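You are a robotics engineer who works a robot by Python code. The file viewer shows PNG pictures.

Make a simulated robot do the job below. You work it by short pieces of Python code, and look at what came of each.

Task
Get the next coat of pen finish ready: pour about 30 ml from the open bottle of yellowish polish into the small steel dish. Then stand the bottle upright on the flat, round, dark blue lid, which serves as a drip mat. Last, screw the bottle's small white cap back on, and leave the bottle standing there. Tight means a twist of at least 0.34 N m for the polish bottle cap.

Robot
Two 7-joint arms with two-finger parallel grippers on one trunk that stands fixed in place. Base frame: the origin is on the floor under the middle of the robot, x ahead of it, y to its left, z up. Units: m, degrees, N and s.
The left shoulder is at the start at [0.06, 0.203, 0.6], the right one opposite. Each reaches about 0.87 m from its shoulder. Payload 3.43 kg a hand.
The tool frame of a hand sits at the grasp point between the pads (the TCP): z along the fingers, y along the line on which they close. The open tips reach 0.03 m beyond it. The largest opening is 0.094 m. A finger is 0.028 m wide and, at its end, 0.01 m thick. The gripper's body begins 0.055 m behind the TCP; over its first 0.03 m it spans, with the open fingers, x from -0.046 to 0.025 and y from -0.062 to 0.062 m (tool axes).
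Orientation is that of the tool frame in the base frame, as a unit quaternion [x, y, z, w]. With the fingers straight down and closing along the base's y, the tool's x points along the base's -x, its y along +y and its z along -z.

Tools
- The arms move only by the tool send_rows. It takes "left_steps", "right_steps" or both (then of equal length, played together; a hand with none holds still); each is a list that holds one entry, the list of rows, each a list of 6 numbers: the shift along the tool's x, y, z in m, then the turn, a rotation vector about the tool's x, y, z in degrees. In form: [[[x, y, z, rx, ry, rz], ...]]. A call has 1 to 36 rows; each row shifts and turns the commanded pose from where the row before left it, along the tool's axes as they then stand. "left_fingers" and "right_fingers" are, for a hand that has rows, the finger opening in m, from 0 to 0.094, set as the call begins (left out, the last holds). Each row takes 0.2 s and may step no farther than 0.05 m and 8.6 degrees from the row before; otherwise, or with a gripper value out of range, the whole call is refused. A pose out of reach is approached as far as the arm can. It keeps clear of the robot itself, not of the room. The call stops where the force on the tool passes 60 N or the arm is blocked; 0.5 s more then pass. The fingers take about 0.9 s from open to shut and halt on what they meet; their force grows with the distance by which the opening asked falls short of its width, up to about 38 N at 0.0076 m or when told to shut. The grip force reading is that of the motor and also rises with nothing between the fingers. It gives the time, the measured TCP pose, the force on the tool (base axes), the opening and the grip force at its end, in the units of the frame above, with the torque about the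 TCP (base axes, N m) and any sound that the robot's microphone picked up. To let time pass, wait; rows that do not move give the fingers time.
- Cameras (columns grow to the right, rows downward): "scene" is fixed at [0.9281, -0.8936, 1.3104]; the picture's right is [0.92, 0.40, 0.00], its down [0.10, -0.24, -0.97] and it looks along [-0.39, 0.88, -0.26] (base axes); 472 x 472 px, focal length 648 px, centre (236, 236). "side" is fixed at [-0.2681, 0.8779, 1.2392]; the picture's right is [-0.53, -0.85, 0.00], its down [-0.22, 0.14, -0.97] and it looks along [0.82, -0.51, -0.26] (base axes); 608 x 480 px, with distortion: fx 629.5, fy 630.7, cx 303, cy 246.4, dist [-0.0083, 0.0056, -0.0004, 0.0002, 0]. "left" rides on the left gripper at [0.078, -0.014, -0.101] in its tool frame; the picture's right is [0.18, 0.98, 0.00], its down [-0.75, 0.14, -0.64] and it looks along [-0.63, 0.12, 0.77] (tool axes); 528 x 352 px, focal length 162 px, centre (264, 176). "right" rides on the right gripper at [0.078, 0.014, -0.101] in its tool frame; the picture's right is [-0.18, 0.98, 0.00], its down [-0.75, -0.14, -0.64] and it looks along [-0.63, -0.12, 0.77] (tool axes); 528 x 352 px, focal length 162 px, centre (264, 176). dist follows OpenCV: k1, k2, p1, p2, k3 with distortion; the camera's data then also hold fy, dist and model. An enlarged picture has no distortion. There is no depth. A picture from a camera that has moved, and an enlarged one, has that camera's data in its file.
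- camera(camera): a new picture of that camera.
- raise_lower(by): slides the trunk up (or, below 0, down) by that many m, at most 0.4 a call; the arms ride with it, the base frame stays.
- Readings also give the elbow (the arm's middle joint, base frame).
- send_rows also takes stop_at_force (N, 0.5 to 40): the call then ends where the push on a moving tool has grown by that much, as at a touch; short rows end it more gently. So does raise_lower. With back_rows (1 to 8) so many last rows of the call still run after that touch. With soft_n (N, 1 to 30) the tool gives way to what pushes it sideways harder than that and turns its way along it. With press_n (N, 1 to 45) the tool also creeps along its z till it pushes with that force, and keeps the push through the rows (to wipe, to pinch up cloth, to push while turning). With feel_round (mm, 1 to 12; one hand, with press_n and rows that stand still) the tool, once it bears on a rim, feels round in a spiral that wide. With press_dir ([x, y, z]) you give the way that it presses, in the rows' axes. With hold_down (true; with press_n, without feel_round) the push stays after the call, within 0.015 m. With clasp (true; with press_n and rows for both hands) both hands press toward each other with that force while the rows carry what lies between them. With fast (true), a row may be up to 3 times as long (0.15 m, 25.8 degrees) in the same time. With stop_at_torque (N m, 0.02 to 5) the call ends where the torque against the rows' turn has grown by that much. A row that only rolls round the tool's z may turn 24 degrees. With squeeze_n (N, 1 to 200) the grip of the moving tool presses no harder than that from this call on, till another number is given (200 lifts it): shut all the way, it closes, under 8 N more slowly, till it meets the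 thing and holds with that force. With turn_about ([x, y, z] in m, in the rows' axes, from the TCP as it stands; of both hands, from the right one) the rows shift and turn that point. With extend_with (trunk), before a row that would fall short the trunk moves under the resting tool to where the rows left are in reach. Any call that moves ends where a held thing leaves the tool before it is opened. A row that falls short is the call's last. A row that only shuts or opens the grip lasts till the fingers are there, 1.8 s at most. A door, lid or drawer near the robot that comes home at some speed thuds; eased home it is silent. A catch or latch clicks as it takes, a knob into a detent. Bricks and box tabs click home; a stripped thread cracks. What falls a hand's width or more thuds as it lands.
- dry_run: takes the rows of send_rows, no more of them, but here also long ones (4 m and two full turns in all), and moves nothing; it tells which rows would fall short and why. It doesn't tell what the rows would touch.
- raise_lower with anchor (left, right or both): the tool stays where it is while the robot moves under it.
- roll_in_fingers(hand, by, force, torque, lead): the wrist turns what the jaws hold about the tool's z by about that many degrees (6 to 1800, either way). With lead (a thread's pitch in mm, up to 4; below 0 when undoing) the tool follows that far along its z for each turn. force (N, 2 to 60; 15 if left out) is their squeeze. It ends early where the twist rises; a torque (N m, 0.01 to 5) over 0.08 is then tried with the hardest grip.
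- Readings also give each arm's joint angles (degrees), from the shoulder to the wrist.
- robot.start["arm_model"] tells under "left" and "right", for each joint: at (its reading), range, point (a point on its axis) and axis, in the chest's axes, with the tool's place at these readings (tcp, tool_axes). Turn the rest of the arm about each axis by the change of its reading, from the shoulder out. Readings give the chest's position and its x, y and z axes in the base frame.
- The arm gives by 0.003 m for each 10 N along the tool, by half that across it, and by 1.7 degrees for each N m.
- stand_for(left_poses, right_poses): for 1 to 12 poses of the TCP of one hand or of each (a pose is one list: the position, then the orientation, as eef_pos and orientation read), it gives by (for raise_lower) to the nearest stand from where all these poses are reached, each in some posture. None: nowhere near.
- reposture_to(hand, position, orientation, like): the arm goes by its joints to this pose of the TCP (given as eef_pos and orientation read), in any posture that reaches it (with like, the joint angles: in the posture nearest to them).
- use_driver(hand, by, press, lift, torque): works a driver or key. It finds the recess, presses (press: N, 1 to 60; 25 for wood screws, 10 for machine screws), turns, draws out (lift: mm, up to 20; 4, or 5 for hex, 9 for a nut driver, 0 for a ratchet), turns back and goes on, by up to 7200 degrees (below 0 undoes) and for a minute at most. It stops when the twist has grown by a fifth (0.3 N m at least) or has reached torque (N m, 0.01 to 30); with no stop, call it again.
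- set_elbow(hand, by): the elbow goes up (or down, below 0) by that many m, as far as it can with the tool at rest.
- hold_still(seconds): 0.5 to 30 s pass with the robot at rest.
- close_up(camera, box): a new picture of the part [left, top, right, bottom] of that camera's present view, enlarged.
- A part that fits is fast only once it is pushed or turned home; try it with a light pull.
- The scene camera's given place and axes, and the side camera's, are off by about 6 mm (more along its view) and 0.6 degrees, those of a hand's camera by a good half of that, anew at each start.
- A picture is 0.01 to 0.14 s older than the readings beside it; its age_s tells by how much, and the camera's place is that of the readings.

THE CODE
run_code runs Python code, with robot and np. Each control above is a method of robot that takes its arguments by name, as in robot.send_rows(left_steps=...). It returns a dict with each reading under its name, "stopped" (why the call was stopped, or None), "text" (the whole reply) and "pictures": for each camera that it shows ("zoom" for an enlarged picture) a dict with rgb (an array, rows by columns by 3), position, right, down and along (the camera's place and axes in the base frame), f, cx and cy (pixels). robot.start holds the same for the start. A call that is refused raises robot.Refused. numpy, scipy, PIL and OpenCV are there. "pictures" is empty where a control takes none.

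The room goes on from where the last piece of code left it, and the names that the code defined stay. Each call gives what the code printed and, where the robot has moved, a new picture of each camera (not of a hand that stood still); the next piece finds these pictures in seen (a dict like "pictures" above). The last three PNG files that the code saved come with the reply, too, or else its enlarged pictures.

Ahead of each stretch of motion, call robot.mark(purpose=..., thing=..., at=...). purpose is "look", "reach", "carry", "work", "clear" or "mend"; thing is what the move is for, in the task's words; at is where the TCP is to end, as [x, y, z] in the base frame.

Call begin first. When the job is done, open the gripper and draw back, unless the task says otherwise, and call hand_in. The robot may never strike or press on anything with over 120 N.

Request:
begin()

```text
The code runs in /workdir/runs/start0.
time_s: 0.0
left_eef_pos: [0.1498, 0.4751, 0.8863]
left_orientation: [0.0, 1.0, 0.0, 0.0]
left_wrist_force: [-1.4, 0.2, 0.1]
left_moment: [0.0, -0.01, 0.01]
left_finger_gap: 0.0941
left_gripper_force: 0.1
left_joint angles: [64.5, -24.7, 6.8, 75.2, -8.0, 111.6, -62.0]
left_elbow: [0.0178, 0.2218, 0.94]
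right_eef_pos: [0.4246, -0.2035, 0.8597]
right_orientation: [0.0, 1.0, 0.0, 0.0]
right_wrist_force: [0.6, 0.2, 0.0]
right_moment: [0.0, 0.01, 0.0]
right_finger_gap: 0.0939
right_gripper_force: 0.0
right_joint angles: [-22.0, 8.7, 2.1, 68.7, -19.7, 109.5, 18.4]
right_elbow: [0.1429, -0.2854, 0.9248]
trunk travel left (down, up): [-0.155, 0.095]
chest position: [0.0038, 0.0021, 0.6002]
chest axes: [[1.0, 0.0004, -0.0079], [-0.0005, 1.0, -0.0046], [0.0079, 0.0046, 1.0]]
at 0 s; pictures: scene, right, left, side
```

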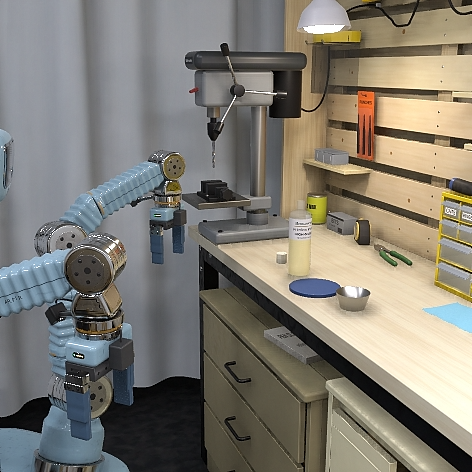

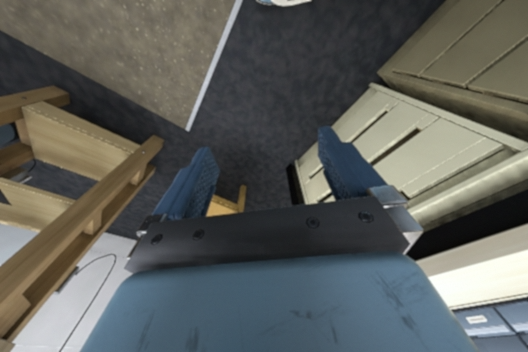

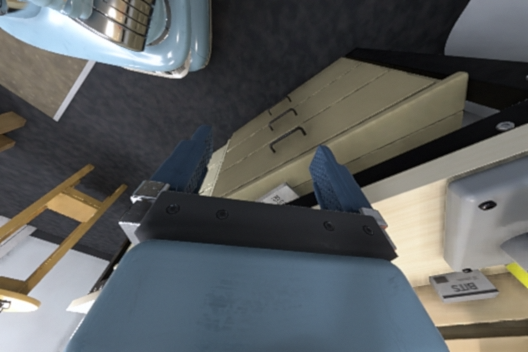

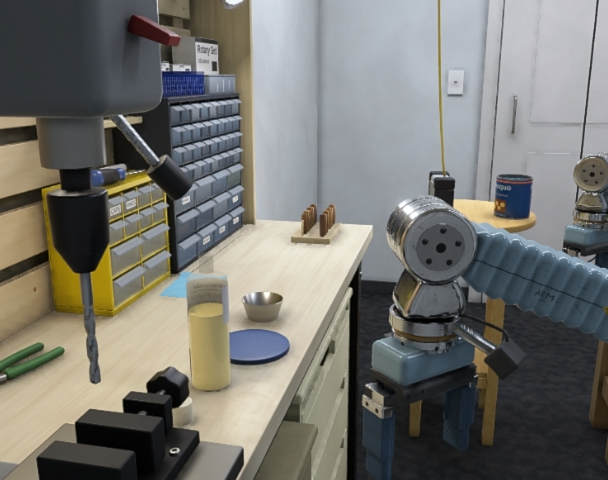

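```python
from PIL import Image
import pickle
print(robot.start.keys())
for k,v in robot.start['pictures'].items():
    print(k,{a:b for a,b in v.items() if a!='rgb'})
print(robot.start['arm_model'])
z1=robot.close_up(camera='scene',box=[262,190,382,320])
z2=robot.close_up(camera='side',box=[140,240,320,440])
for n,z in (('z1',z1),('z2',z2)):
    p=z['pictures']['zoom']; print({a:b for a,b in p.items() if a!='rgb'},p['rgb'].shape)
    Image.fromarray(p['rgb']).save(n+'.png')
```

```text
dict_keys(['stopped', 'text', 'time_s', 'left_eef_pos', 'left_orientation', 'left_wrist_force', 'left_moment', 'left_finger_gap', 'left_gripper_force', 'left_joint angles', 'left_elbow', 'right_eef_pos', 'right_orientation', 'right_wrist_force', 'right_moment', 'right_finger_gap', 'right_gripper_force', 'right_joint angles', 'right_elbow', 'trunk travel left (down, up)', 'chest position', 'chest axes', 'pictures', 'arm_model'])
scene {'position': array([ 0.9281, -0.8936,  1.3104]), 'right': array([0.9162, 0.4007, 0.    ]), 'down': array([ 0.1041, -0.238 , -0.9657]), 'along': array([-0.387 ,  0.8847, -0.2598]), 'f': 648.4, 'cx': 236.0, 'cy': 236.0, 'age_s': 0.11}
right {'position': array([ 0.3472, -0.1886,  0.96  ]), 'right': array([ 0.1837,  0.983 , -0.0023]), 'down': array([ 0.7546, -0.1395,  0.6412]), 'along': array([ 0.6299, -0.1195, -0.7674]), 'f': 161.9, 'cx': 264.0, 'cy': 176.0, 'age_s': 0.134}
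left {'position': array([0.0739, 0.4612, 0.9872]), 'right': array([-1.846e-01,  9.829e-01, -1.000e-04]), 'down': array([0.7542, 0.1417, 0.6412]), 'along': array([ 0.6302,  0.1183, -0.7674]), 'f': 161.9, 'cx': 264.0, 'cy': 176.0, 'age_s': 0.131}
side {'position': array([-0.2681,  0.8779,  1.2392]), 'right': array([-0.5303, -0.8478,  0.    ]), 'down': array([-0.2194,  0.1372, -0.9659]), 'along': array([ 0.8189, -0.5122, -0.2588]), 'f': 629.5, 'cx': 303.0, 'cy': 246.4, 'fy': 630.7, 'dist': array([-0.0083,  0.0056, -0.0004,  0.0002,  0.    ]), 'model': 'radial', 'age_s': 0.115}
{'left': {'at': [64.51, -24.65, 6.82, 75.22, -7.98, 111.56, -62.05], 'range': [[-129.0, 129.0], [-84.0, 118.0], [-147.0, 147.0], [2.0, 147.0], [-164.0, 164.0], [-115.0, 115.0], [-172.0, 172.0]], 'point': [[0.0565, 0.1452, -0.1511], [0.0553, 0.2, 0.0012], [0.036, 0.1952, 0.1022], [0.0091, 0.2154, 0.3429], [0.0415, 0.2887, 0.4149], [0.1342, 0.465, 0.497], [0.1353, 0.4656, 0.427]], 'axis': [[-0.0074, 0.3385, 0.9409], [-0.9015, 0.405, -0.1528], [0.1873, 0.0466, -0.9812], [-0.8487, 0.5106, -0.1377], [-0.4304, -0.8183, -0.381], [-0.8832, 0.469, -0.0095], [-0.0152, -0.0085, 0.9999]], 'slides': [False, False, False, False, False, False, False], 'tcp': [0.1373, 0.4667, 0.292], 'tool_axes': [[-0.9999, 0.0002, -0.0152], [0.0001, 1.0, 0.0085], [0.0152, 0.0085, -0.9999]]}, 'right': {'at': [-21.96, 8.69, 2.06, 68.71, -19.71, 109.48, 18.44], 'range': [[-129.0, 129.0], [-84.0, 118.0], [-147.0, 147.0], [2.0, 147.0], [-164.0, 164.0], [-115.0, 115.0], [-172.0, 172.0]], 'point': [[0.0565, -0.1494, -0.1525], [0.0553, -0.2056, -0.0007], [0.0689, -0.2355, 0.0969], [0.1338, -0.2895, 0.3248], [0.2165, -0.2752, 0.3923], [0.4081, -0.2115, 0.4675], [0.4091, -0.2109, 0.3975]], 'axis': [[0.0074, 0.3473, -0.9378], [-0.3765, 0.8697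, 0.3191], [0.1327, -0.2903, 0.9477], [-0.4091, 0.8548, 0.3191], [0.8894, 0.2953, 0.3491], [-0.3163, 0.9487, 0.0032], [0.0148, 0.0083, -0.9999]], 'slides': [False, False, False, False, False, False, False], 'tcp': [0.4111, -0.2098, 0.2625], 'tool_axes': [[-0.9999, 0.0001, -0.0148], [0.0, 1.0, 0.0083], [0.0148, 0.0083, -0.9999]]}}
{'position': array([ 0.9281, -0.8936,  1.3104]), 'right': array([0.9162, 0.4007, 0.    ]), 'down': array([ 0.1041, -0.238 , -0.9657]), 'along': array([-0.387 ,  0.8847, -0.2598]), 'f': 2354.2, 'cx': -76.2, 'cy': 167.0, 'age_s': 0.11} (472, 472, 3)
{'position': array([-0.2681,  0.8779,  1.2392]), 'right': array([-0.5303, -0.8478,  0.    ]), 'down': array([-0.2194,  0.1372, -0.9659]), 'along': array([ 0.8189, -0.5122, -0.2588]), 'f': 1511.1, 'cx': 479.5, 'cy': 15.2, 'age_s': 0.115} (480, 608, 3)
at 0 s; pictures: z1.png, z2.png
```

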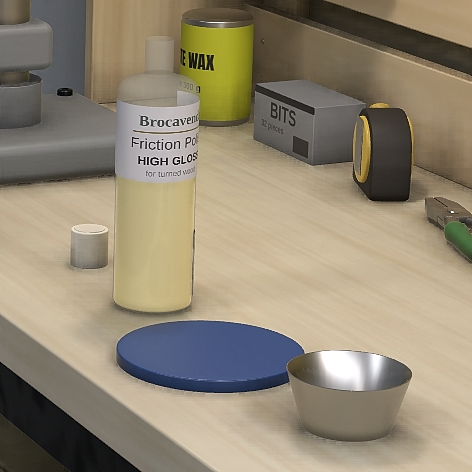

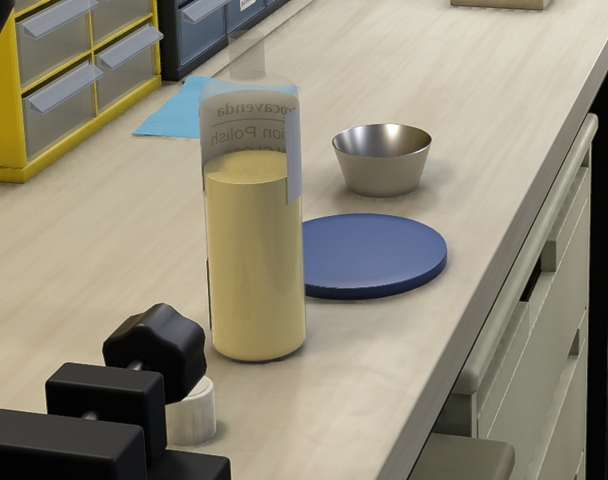

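```python
Z={}
def zoom(name,cam,box,scale=2):
    z=robot.close_up(camera=cam,box=box); p=z['pictures']['zoom']; Z[name]=p
    im=Image.fromarray(p['rgb']); im=im.resize((im.width*scale,im.height*scale),Image.LANCZOS); im.save(name+'.png')
    print(name,p['rgb'].shape,p['f'],p['cx'],p['cy'])
    return p
zoom('sc_b','scene',[258,196,342,280])
zoom('si_b','side',[118,250,298,396])
zoom('sc_d','scene',[286,256,374,344])
```

```text
sc_b (472, 472, 3) 3643.4 -123.6 224.8
si_b (480, 608, 3) 2070.2 616.8 -12.0
sc_d (472, 472, 3) 3477.8 -268.2 -107.3
at 0 s; pictures: sc_b.png, si_b.png, sc_d.png
```

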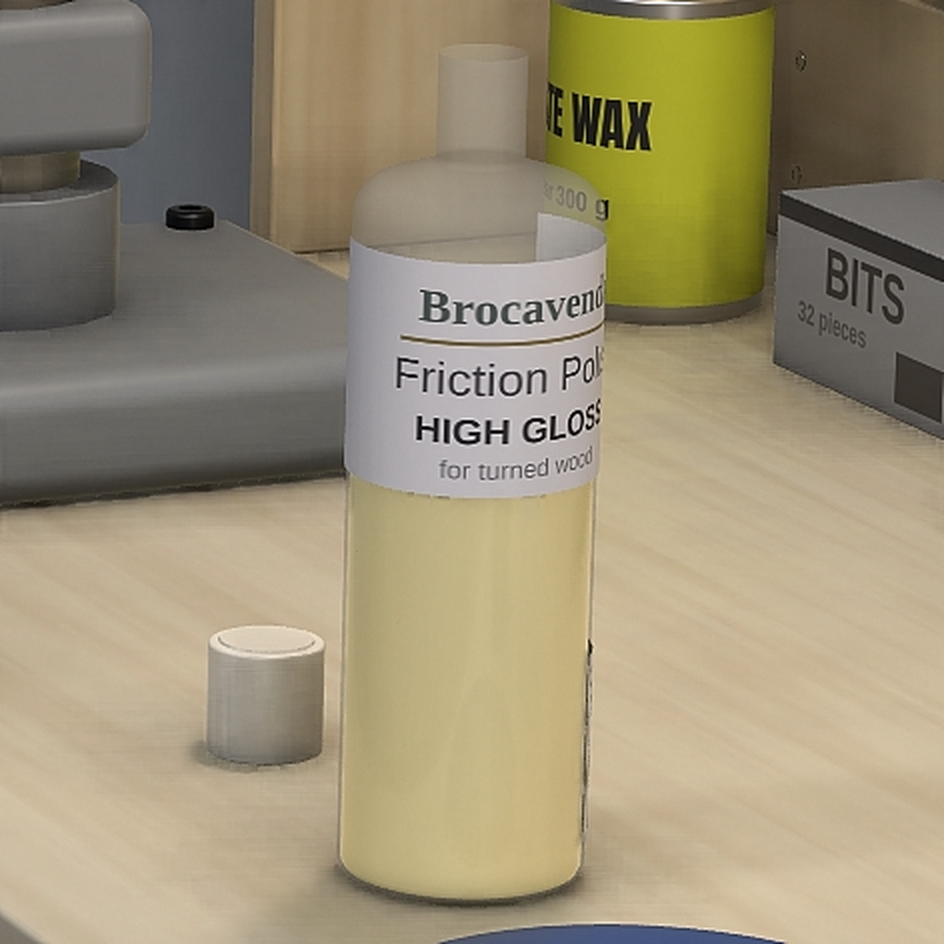

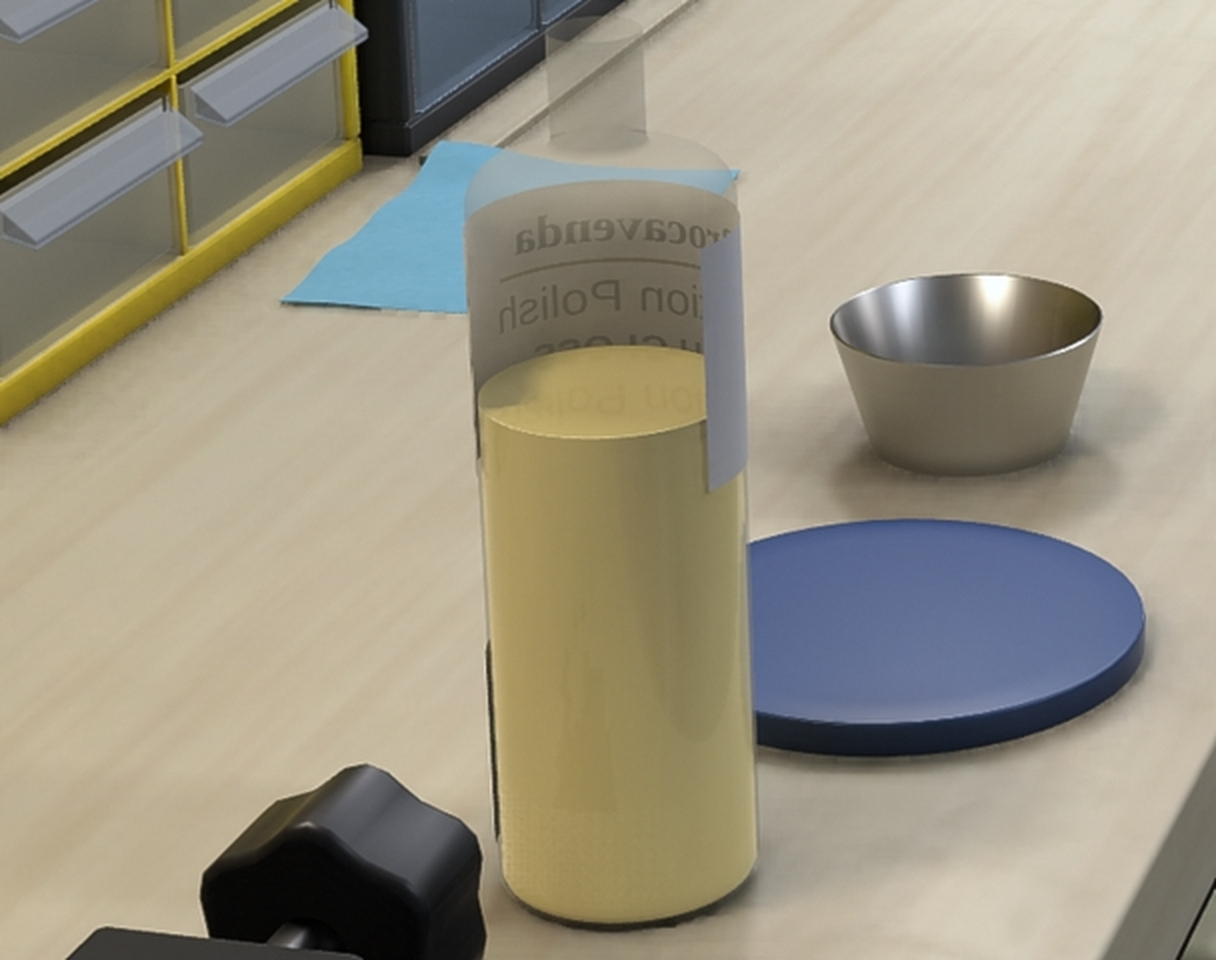

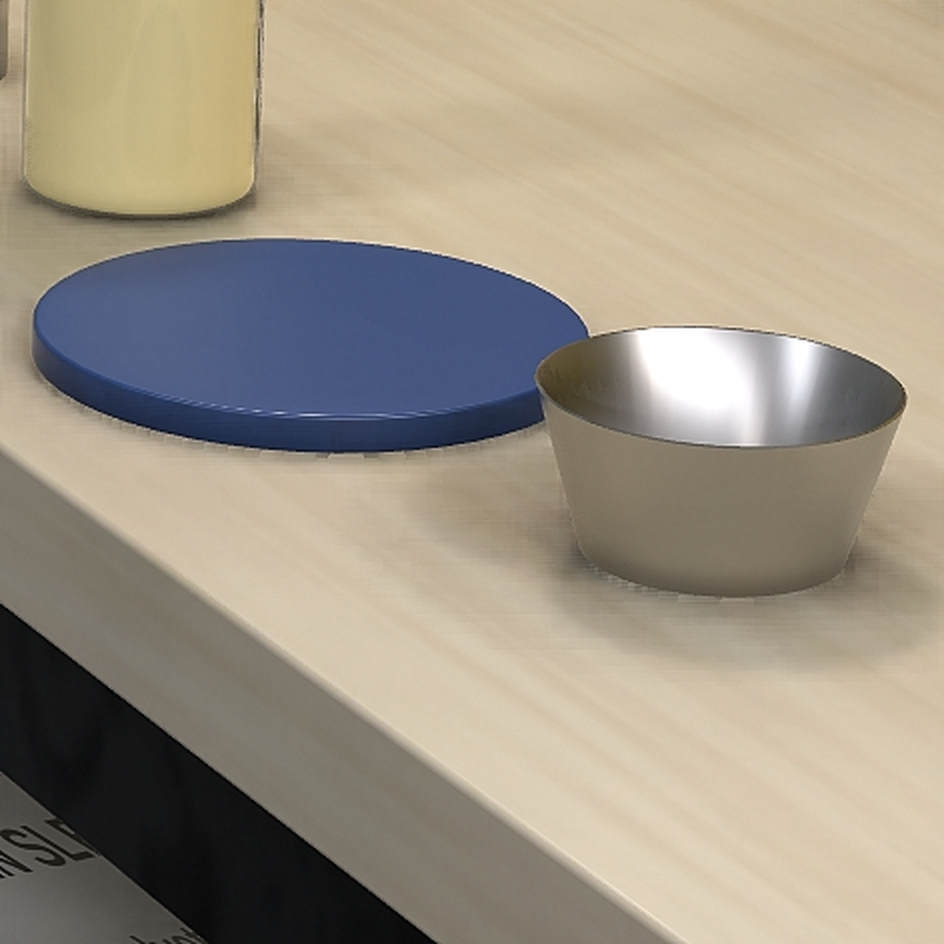

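```python
from scipy.spatial.transform import Rotation as Rot
np.set_printoptions(precision=4,suppress=True,linewidth=160)
def ray(p,u,v,s=1):
    u=u/s; v=v/s
    d=p['along']+p['right']*(u-p['cx'])/p['f']+p['down']*(v-p['cy'])/p.get('fy',p['f'])
    return np.array(p['position']),d/np.linalg.norm(d)
def tri(*rs):
    A=np.zeros((3,3));b=np.zeros(3)
    for o,d in rs:
        M=np.eye(3)-np.outer(d,d);A+=M;b+=M@o
    x=np.linalg.solve(A,b)
    return x,[np.linalg.norm(np.cross(x-o,d)) for o,d in rs]
def proj(p,X,s=1):
    d=np.asarray(X)-p['position']
    z=d@p['along']
    return np.stack([(p['cx']+p['f']*(d@p['right'])/z)*s,(p['cy']+p.get('fy',p['f'])*(d@p['down'])/z)*s],-1)
def onz(r,z):
    o,d=r; return o+d*(z-o[2])/d[2]
Z['z1']=z1['pictures']['zoom'];Z['z2']=z2['pictures']['zoom']
print('mouth',tri(ray(Z['sc_b'],484,53,2),ray(Z['si_b'],594,29,2)))
print('bottom',tri(ray(Z['sc_b'],461,864,2),ray(Z['si_b'],629,868,2)))
print('lid top',tri(ray(Z['sc_d'],312,328,2),ray(Z['si_b'],900,620,2)))
print('dish rim',tri(ray(Z['sc_d'],721.5,387,2),ray(Z['si_b'],967,320,2)))
print('dish bottom',tri(ray(Z['sc_d'],714,548,2),ray(Z['si_b'],969,434,2)))
print('cap top',tri(ray(Z['sc_b'],267,640,2),ray(Z['z2'],190,385,1)))
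for n in ('left','right'):
    print(n,proj(robot.start['pictures']['scene'],robot.start[n+'_eef_pos']),proj(robot.start['pictures']['side'],robot.start[n+'_eef_pos']))
zoom('sc_L','scene',[128,195,208,275])
zoom('sc_R','scene',[45,335,165,455])
zoom('si_L','side',[330,340,508,480])
```

```text
mouth (array([0.4692, 0.5594, 1.0026]), [np.float64(0.014226522888578634), np.float64(0.014226522888578617)])
bottom (array([0.4716, 0.5569, 0.8196]), [np.float64(0.012648832416340345), np.float64(0.012648832416340393)])
lid top (array([0.5426, 0.4554, 0.8267]), [np.float64(0.01199642764407913), np.float64(0.011996427644079061)])
dish rim (array([0.6472, 0.3801, 0.8551]), [np.float64(0.012804857016255073), np.float64(0.01280485701625488)])
dish bottom (array([0.6481, 0.379 , 0.8221]), [np.float64(0.013134787112497864), np.float64(0.013134787112497876)])
cap top (array([0.4016, 0.6257, 0.8435]), [np.float64(0.01268252263056065), np.float64(0.012682522630560503)])
left [170.1955 237.1118] [420.9399 437.5378]
right [106.1175 389.6396] [586.6675 280.6477]
sc_L (472, 472, 3) 3825.6 637.2 241.9
sc_R (472, 472, 3) 2550.4 751.3 -389.4
si_L (480, 608, 3) 2146.3 -92.2 -317.7
at 0 s; pictures: sc_L.png, sc_R.png, si_L.png
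```

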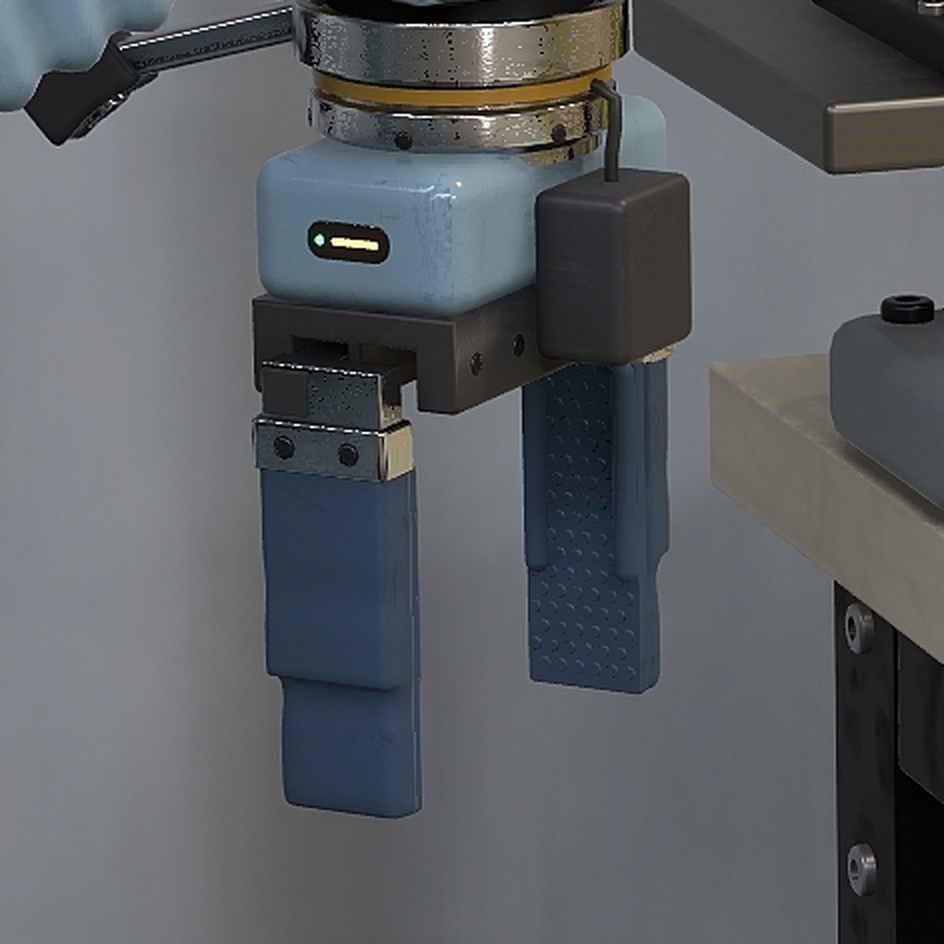

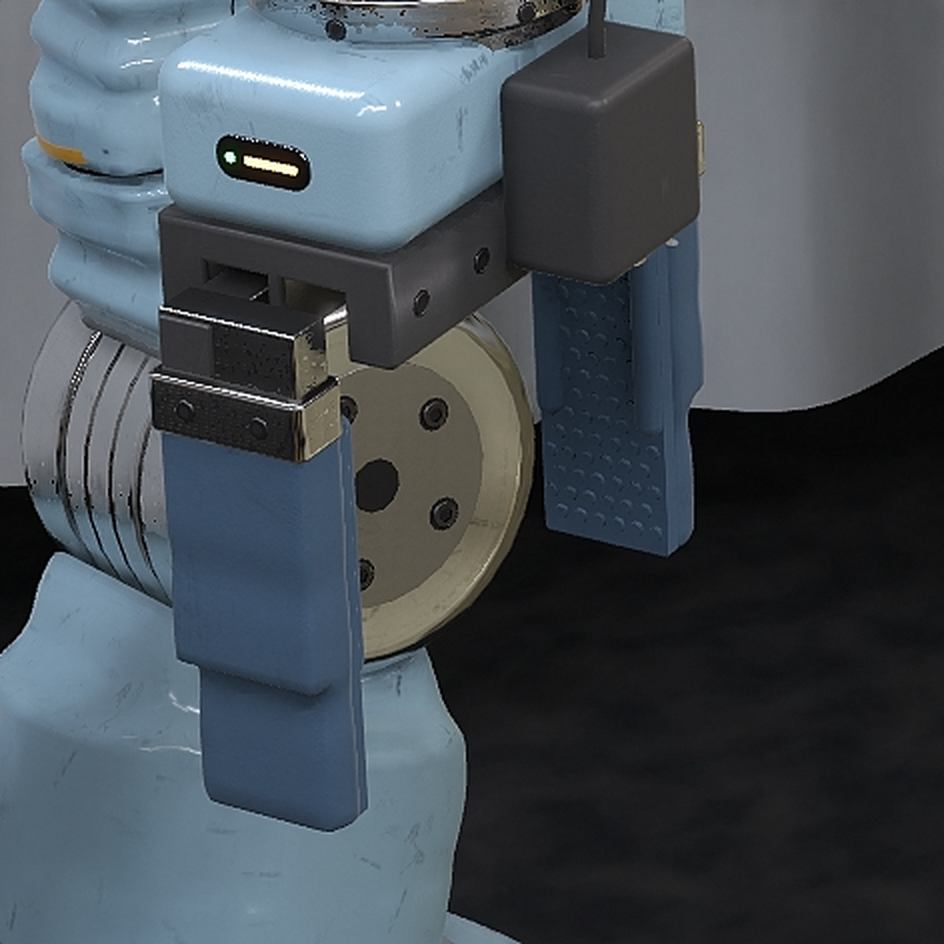

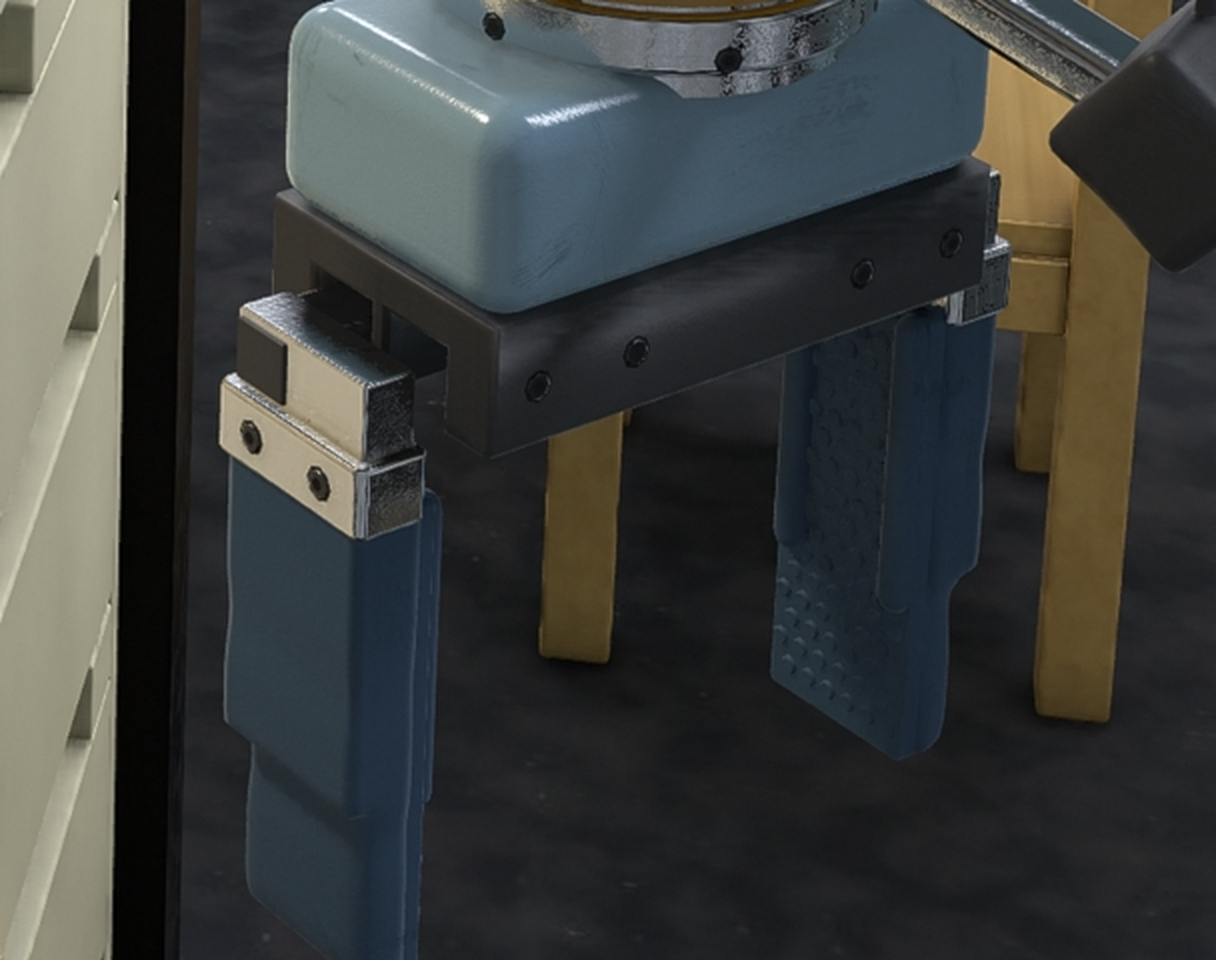

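```python
def toolpts(pos,q,pts): return np.array(pos)+Rot.from_quat(q).apply(pts)
S=robot.start
for n,z in (('left','sc_L'),('left','si_L'),('right','sc_R')):
    for pt in ([0.014,0.047,0.03],[-0.014,0.047,0.03],[0.014,-0.047,0.03],[-0.014,-0.047,0.03]):
        print(n,z,pt,proj(Z[z],toolpts(S[n+'_eef_pos'],S[n+'_orientation'],pt),2))
zoom('si_R','side',[506,235,608,315])
for pt in ([0.014,0.047,0.03],[-0.014,0.047,0.03],[0.014,-0.047,0.03],[-0.014,-0.047,0.03]):
    print(pt,proj(Z['si_R'],toolpts(S['right_eef_pos'],S['right_orientation'],pt),2))
for n in ('scene','side'):
    im=Image.fromarray(S['pictures'][n]['rgb']); im.resize((im.width*2,im.height*2),Image.LANCZOS).save(n+'0.png')
```

```text
left sc_L [0.014, 0.047, 0.03] [550.6699 570.9817]
left sc_L [-0.014, 0.047, 0.03] [663.7627 584.9332]
left sc_L [0.014, -0.047, 0.03] [332.1025 682.9225]
left sc_L [-0.014, -0.047, 0.03] [449.6402 698.3732]
left si_L [0.014, 0.047, 0.03] [428.9533 994.5107]
left si_L [-0.014, 0.047, 0.03] [306.4341 894.1312]
left si_L [0.014, -0.047, 0.03] [902.36   791.8017]
left si_L [-0.014, -0.047, 0.03] [772.5864 705.3   ]
right sc_R [0.014, 0.047, 0.03] [569.4825 447.2995]
right sc_R [-0.014, 0.047, 0.03] [694.4186 476.4312]
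right sc_R [0.014, -0.047, 0.03] [267.8129 688.97  ]
right sc_R [-0.014, -0.047, 0.03] [400.8112 723.8093]
si_R (480, 608, 3) 3738.7 -1206.3 70.0
[0.014, 0.047, 0.03] [831.9736 797.0702]
[-0.014, 0.047, 0.03] [679.3012 746.8434]
[0.014, -0.047, 0.03] [1186.6324  693.7654]
[-0.014, -0.047, 0.03] [1033.3412  647.3297]
at 0 s; pictures: si_R.png, scene0.png, side0.png
```

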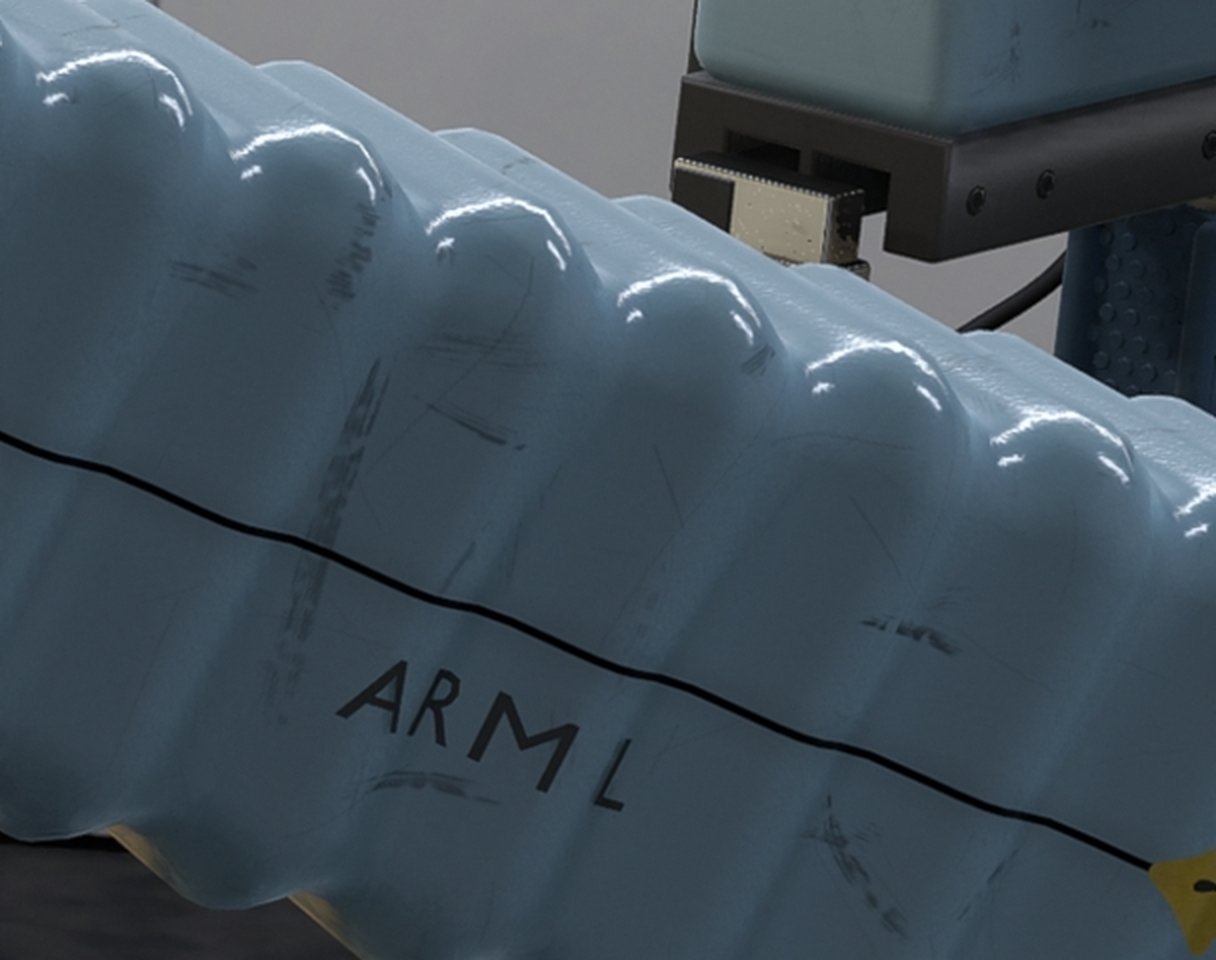

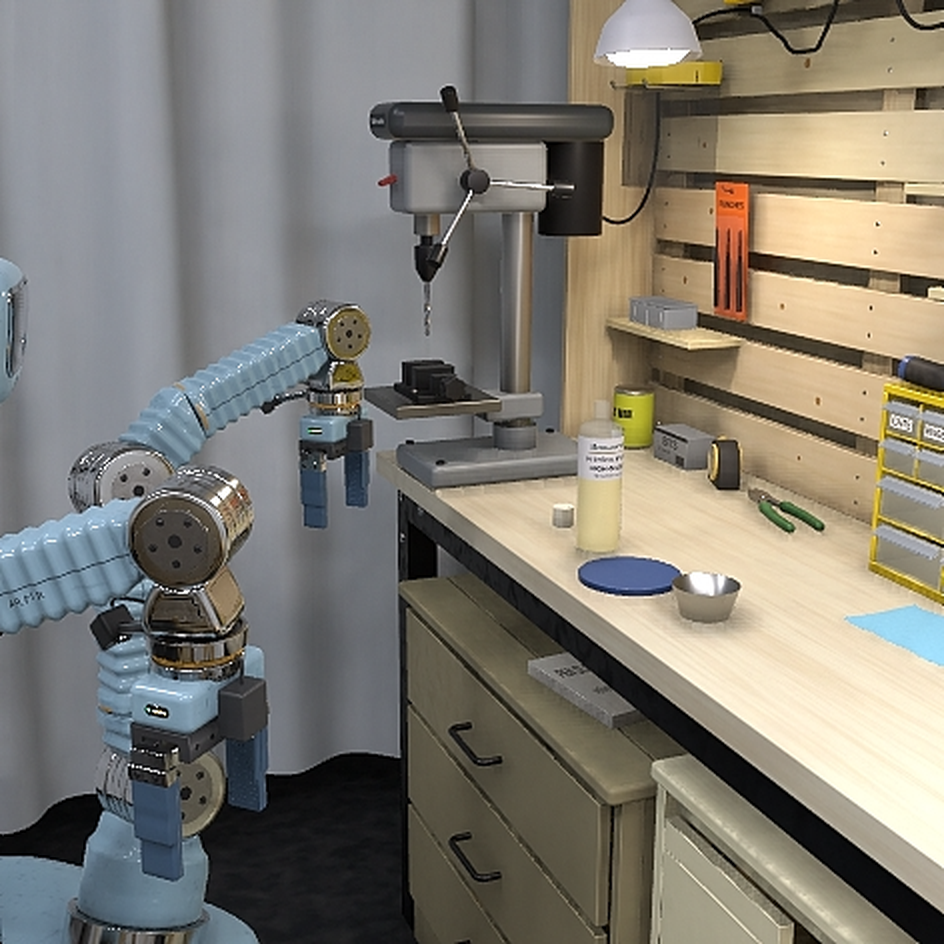

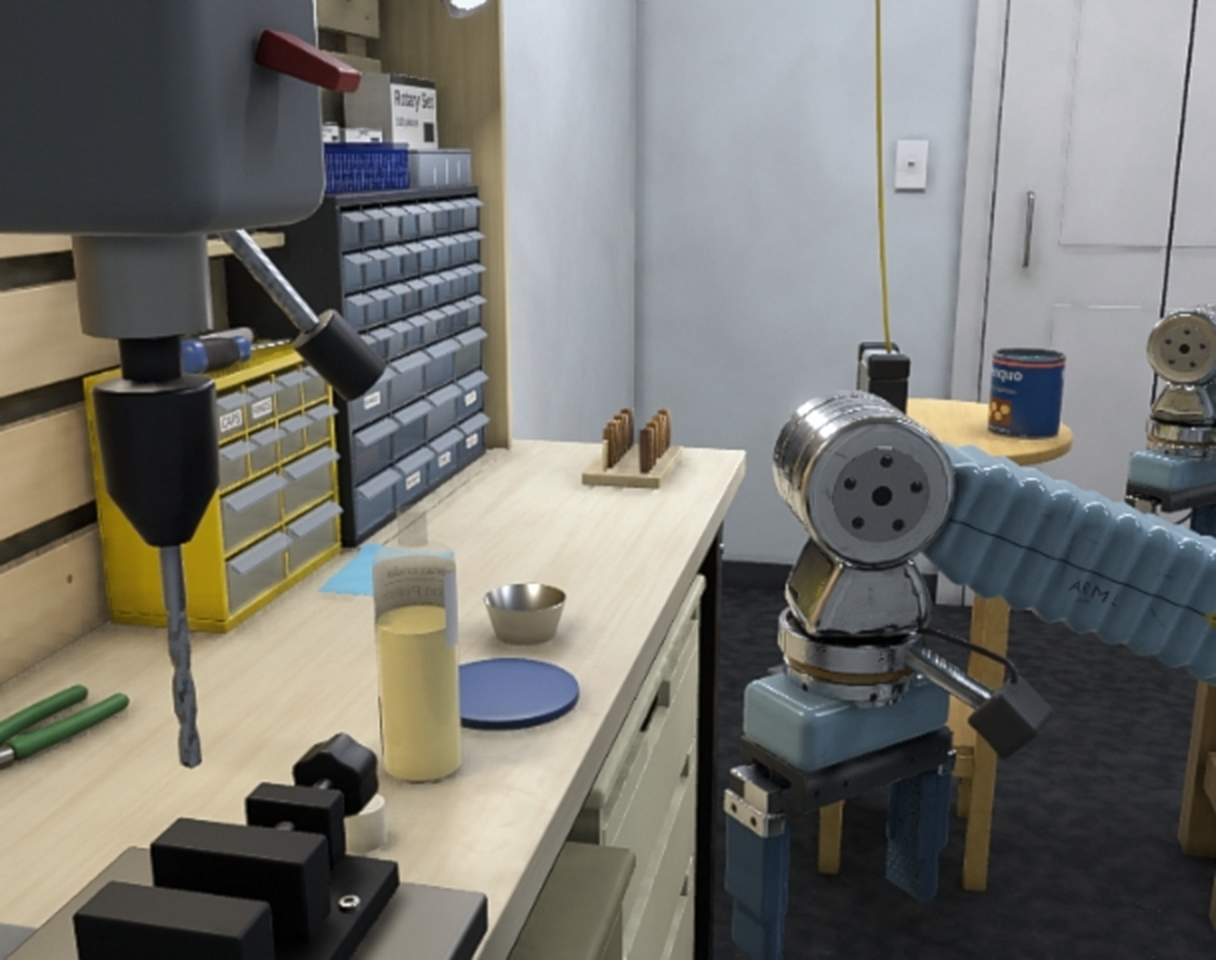

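```python
from scipy.optimize import least_squares
CAMOF={}
for k in Z: CAMOF[k]='scene' if (k.startswith('sc') or k=='z1') else 'side'
def corr(p,c):
    R=Rot.from_rotvec(c[3:6]); q=dict(p)
    q['position']=p['position']+c[:3]
    for a in ('right','down','along'): q[a]=R.apply(p[a])
    return q
L0=(S['left_eef_pos'],S['left_orientation']);R0=(S['right_eef_pos'],S['right_orientation'])
known=[('sc_L',toolpts(*L0,[0.014,0.047,0.03]),(530,680)),('sc_L',toolpts(*L0,[-0.014,0.047,0.03]),(641,694)),('sc_L',toolpts(*L0,[-0.014,-0.047,0.03]),(422,808)),
('sc_R',toolpts(*R0,[0.014,0.047,0.03]),(546,528)),('sc_R',toolpts(*R0,[-0.014,0.047,0.03]),(669,557)),('sc_R',toolpts(*R0,[-0.014,-0.047,0.03]),(369,808)),
('si_L',toolpts(*L0,[0.014,-0.047,0.03]),(900,762)),('si_L',toolpts(*L0,[-0.014,-0.047,0.03]),(771,682))]
free={'mouth':[('sc_b',(484,53)),('si_b',(594,29))],'bottom':[('sc_b',(461,864)),('si_b',(629,868))],'lid':[('sc_d',(312,328)),('si_b',(900,620))],'rim':[('sc_d',(721.5,387)),('si_b',(967,320))]}
def solve():
    names=list(free)
    x0=np.concatenate([np.zeros(12)]+[tri(*[ray(Z[z],*uv,2) for z,uv in free[n]])[0] for n in names])
    def res(x):
        C={'scene':x[:6],'side':x[6:12]};r=[]
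        for c in C.values(): r+=list(c[:3]/0.005)+list(c[3:]/np.radians(0.45))
        for z,X,uv in known:
            p=corr(Z[z],C[CAMOF[z]]); d=(X-p['position'])@p['along']
            r+=list((proj(p,X,2)-uv)/2/p['f']*d/0.0008)
        for i,n in enumerate(names):
            X=x[12+3*i:15+3*i]
            for z,uv in free[n]:
                p=corr(Z[z],C[CAMOF[z]]); d=(X-p['position'])@p['along']
                r+=list((proj(p,X,2)-uv)/2/p['f']*d/0.0006)
        return np.array(r)
    s=least_squares(res,x0)
    cov=np.linalg.inv(s.jac.T@s.jac)
    print('res',s.fun.round(1))
    for i,n in enumerate(names): print(n,s.x[12+3*i:15+3*i],np.sqrt(np.diag(cov))[12+3*i:15+3*i])
    return {'scene':s.x[:6],'side':s.x[6:12]}
C=solve();print(C)
def cz(n): return corr(Z[n],C[CAMOF[n]])
SC=corr(S['pictures']['scene'],C['scene']);SI=corr(S['pictures']['side'],C['side'])
print('cap top',tri(ray(cz('sc_b'),267,640,2),ray(cz('z2'),190,385,1)))
print('dish bottom',tri(ray(cz('sc_d'),714,548,2),ray(cz('si_b'),969,434,2)))
print('drill tip',tri(ray(SC,428,336,2),ray(SI,190,767,2)))
print('drill handle knob',tri(ray(SC,440,255,2),ray(SI,340,355,2)))
print('vise knob',tri(ray(SC,455,390,2),ray(SI,338,772,2)))
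print('red switch',tri(ray(SC,380,183,2),ray(SI,355,80,2)))
print('table corner',tri(ray(SC,397,408,2),ray(SI,487,897,2)))
for uv in ((745,452),(600,745),(490,950)): print('edge side',onz(ray(SI,*uv,2),0.826))
for uv in ((378,452),(600,633),(940,897)): print('edge scene',onz(ray(SC,*uv,2),0.826))
for uv in ((435,488),(400,468),(580,475),(725,490),(790,530),(868,575),(848,620)): print('obj scene',uv,onz(ray(SC,*uv,2),0.826))
```

```text
res [ 0.4  0.1  0.6  1.7  0.3 -0.1  0.4 -0.3 -0.5  0.3  0.4 -0.1 -0.6 -0.  -0.1  0.1  0.9 -0.  -0.6  0.  -0.1  0.2  0.6 -0.1  0.1  0.5 -0.1 -0.7  0.2 -0.4  0.2
  0.4 -0.1  0.1 -0.1 -0.1 -0.4  0.4 -0.4 -0.5  0.2 -0.3  0.2  0.3]
mouth [0.4643 0.5669 1.0121] [0.0018 0.0031 0.0016]
bottom [0.4641 0.5674 0.8308] [0.0014 0.0025 0.0016]
lid [0.5351 0.4668 0.8362] [0.0014 0.0028 0.0018]
rim [0.641  0.3905 0.8628] [0.0016 0.0035 0.0021]
{'scene': array([ 0.0021,  0.0007,  0.0031,  0.013 ,  0.0022, -0.0009]), 'side': array([ 0.0019, -0.0017, -0.0026,  0.0026,  0.0035, -0.0008])}
cap top (array([0.3939, 0.6354, 0.8559]), [np.float64(0.0002027072297631184), np.float64(0.00020270722976288493)])
dish bottom (array([0.6416, 0.3898, 0.83  ]), [np.float64(0.0007869203683118321), np.float64(0.0007869203683115969)])
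drill tip (array([0.1265, 0.7922, 1.0399]), [np.float64(0.00020561662757841227), np.float64(0.00020561662757842184)])
drill handle knob (array([0.1828, 0.7124, 1.1632]), [np.float64(0.0007085644012341343), np.float64(0.0007085644012343124)])
vise knob (array([0.205 , 0.7148, 0.9808]), [np.float64(0.001087850031956438), np.float64(0.0010878500319563503)])
red switch (array([0.0781, 0.7418, 1.2557]), [np.float64(0.0008170328030893985), np.float64(0.0008170328030895751)])
table corner (array([0.1289, 0.6845, 0.9534]), [np.float64(0.0006057231189486781), np.float64(0.0006057231189487027)])
edge side [ 1.0909 -0.2047  0.826 ]
edge side [0.4324 0.4437 0.826 ]
edge side [0.2604 0.6192 0.826 ]
edge scene [-0.0224  0.9144  0.826 ]
edge scene [0.5538 0.3009 0.826 ]
edge scene [ 0.9106 -0.0641  0.826 ]
obj scene (435, 488) [0.1568 0.7493 0.826 ]
obj scene (400, 468) [0.0574 0.8344 0.826 ]
obj scene (580, 475) [0.3239 0.9074 0.826 ]
obj scene (725, 490) [0.5433 0.9111 0.826 ]
obj scene (790, 530) [0.6655 0.7482 0.826 ]
obj scene (868, 575) [0.7812 0.603  0.826 ]
obj scene (848, 620) [0.7808 0.4429 0.826 ]
at 0 s; pictures: none, as the robot has not moved
```

```python
from PIL import ImageDraw
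def zoom(name,cam,box,scale=2,save=True):
    z=robot.close_up(camera=cam,box=box); p=z['pictures']['zoom']; Z[name]=p; CAMOF[name]=cam
    if save:
        im=Image.fromarray(p['rgb']); im=im.resize((im.width*scale,im.height*scale),Image.LANCZOS); im.save(name+'.png')
    return p
def circ(c,r,axis=(0,0,1),n=72):
    a=np.array(axis,float);a/=np.linalg.norm(a)
    e1=np.cross(a,[1,0,0]) if abs(a[0])<0.9 else np.cross(a,[0,1,0]); e1/=np.linalg.norm(e1); e2=np.cross(a,e1)
    t=np.linspace(0,2*np.pi,n,endpoint=False)
    return np.array(c)+r*(np.outer(np.cos(t),e1)+np.outer(np.sin(t),e2))
def overlay(p,sets,fn,s=2):
    im=Image.fromarray(p['rgb']); im=im.resize((im.width*s,im.height*s),Image.LANCZOS); d=ImageDraw.Draw(im)
    for X in sets:
        for u,v in np.atleast_2d(proj(p,X,s)): d.ellipse([u-1,v-1,u+1,v+1],fill=(255,0,0))
    im.save(fn)
zoom('sc_dish','scene',[328,274,378,324])
zoom('si_dish','side',[231,281,294,331])
zoom('si_top','side',[160,248,256,324])
for n in ('sc_dish','si_dish','si_top'): print(Z[n]['f'],Z[n]['cx'],Z[n]['cy'])
```

```text
6120.9 -868.5 -358.7
6049.6 693.4 -331.7
3978.2 904.5 -10.0
at 0 s; pictures: sc_dish.png, si_dish.png, si_top.png
```

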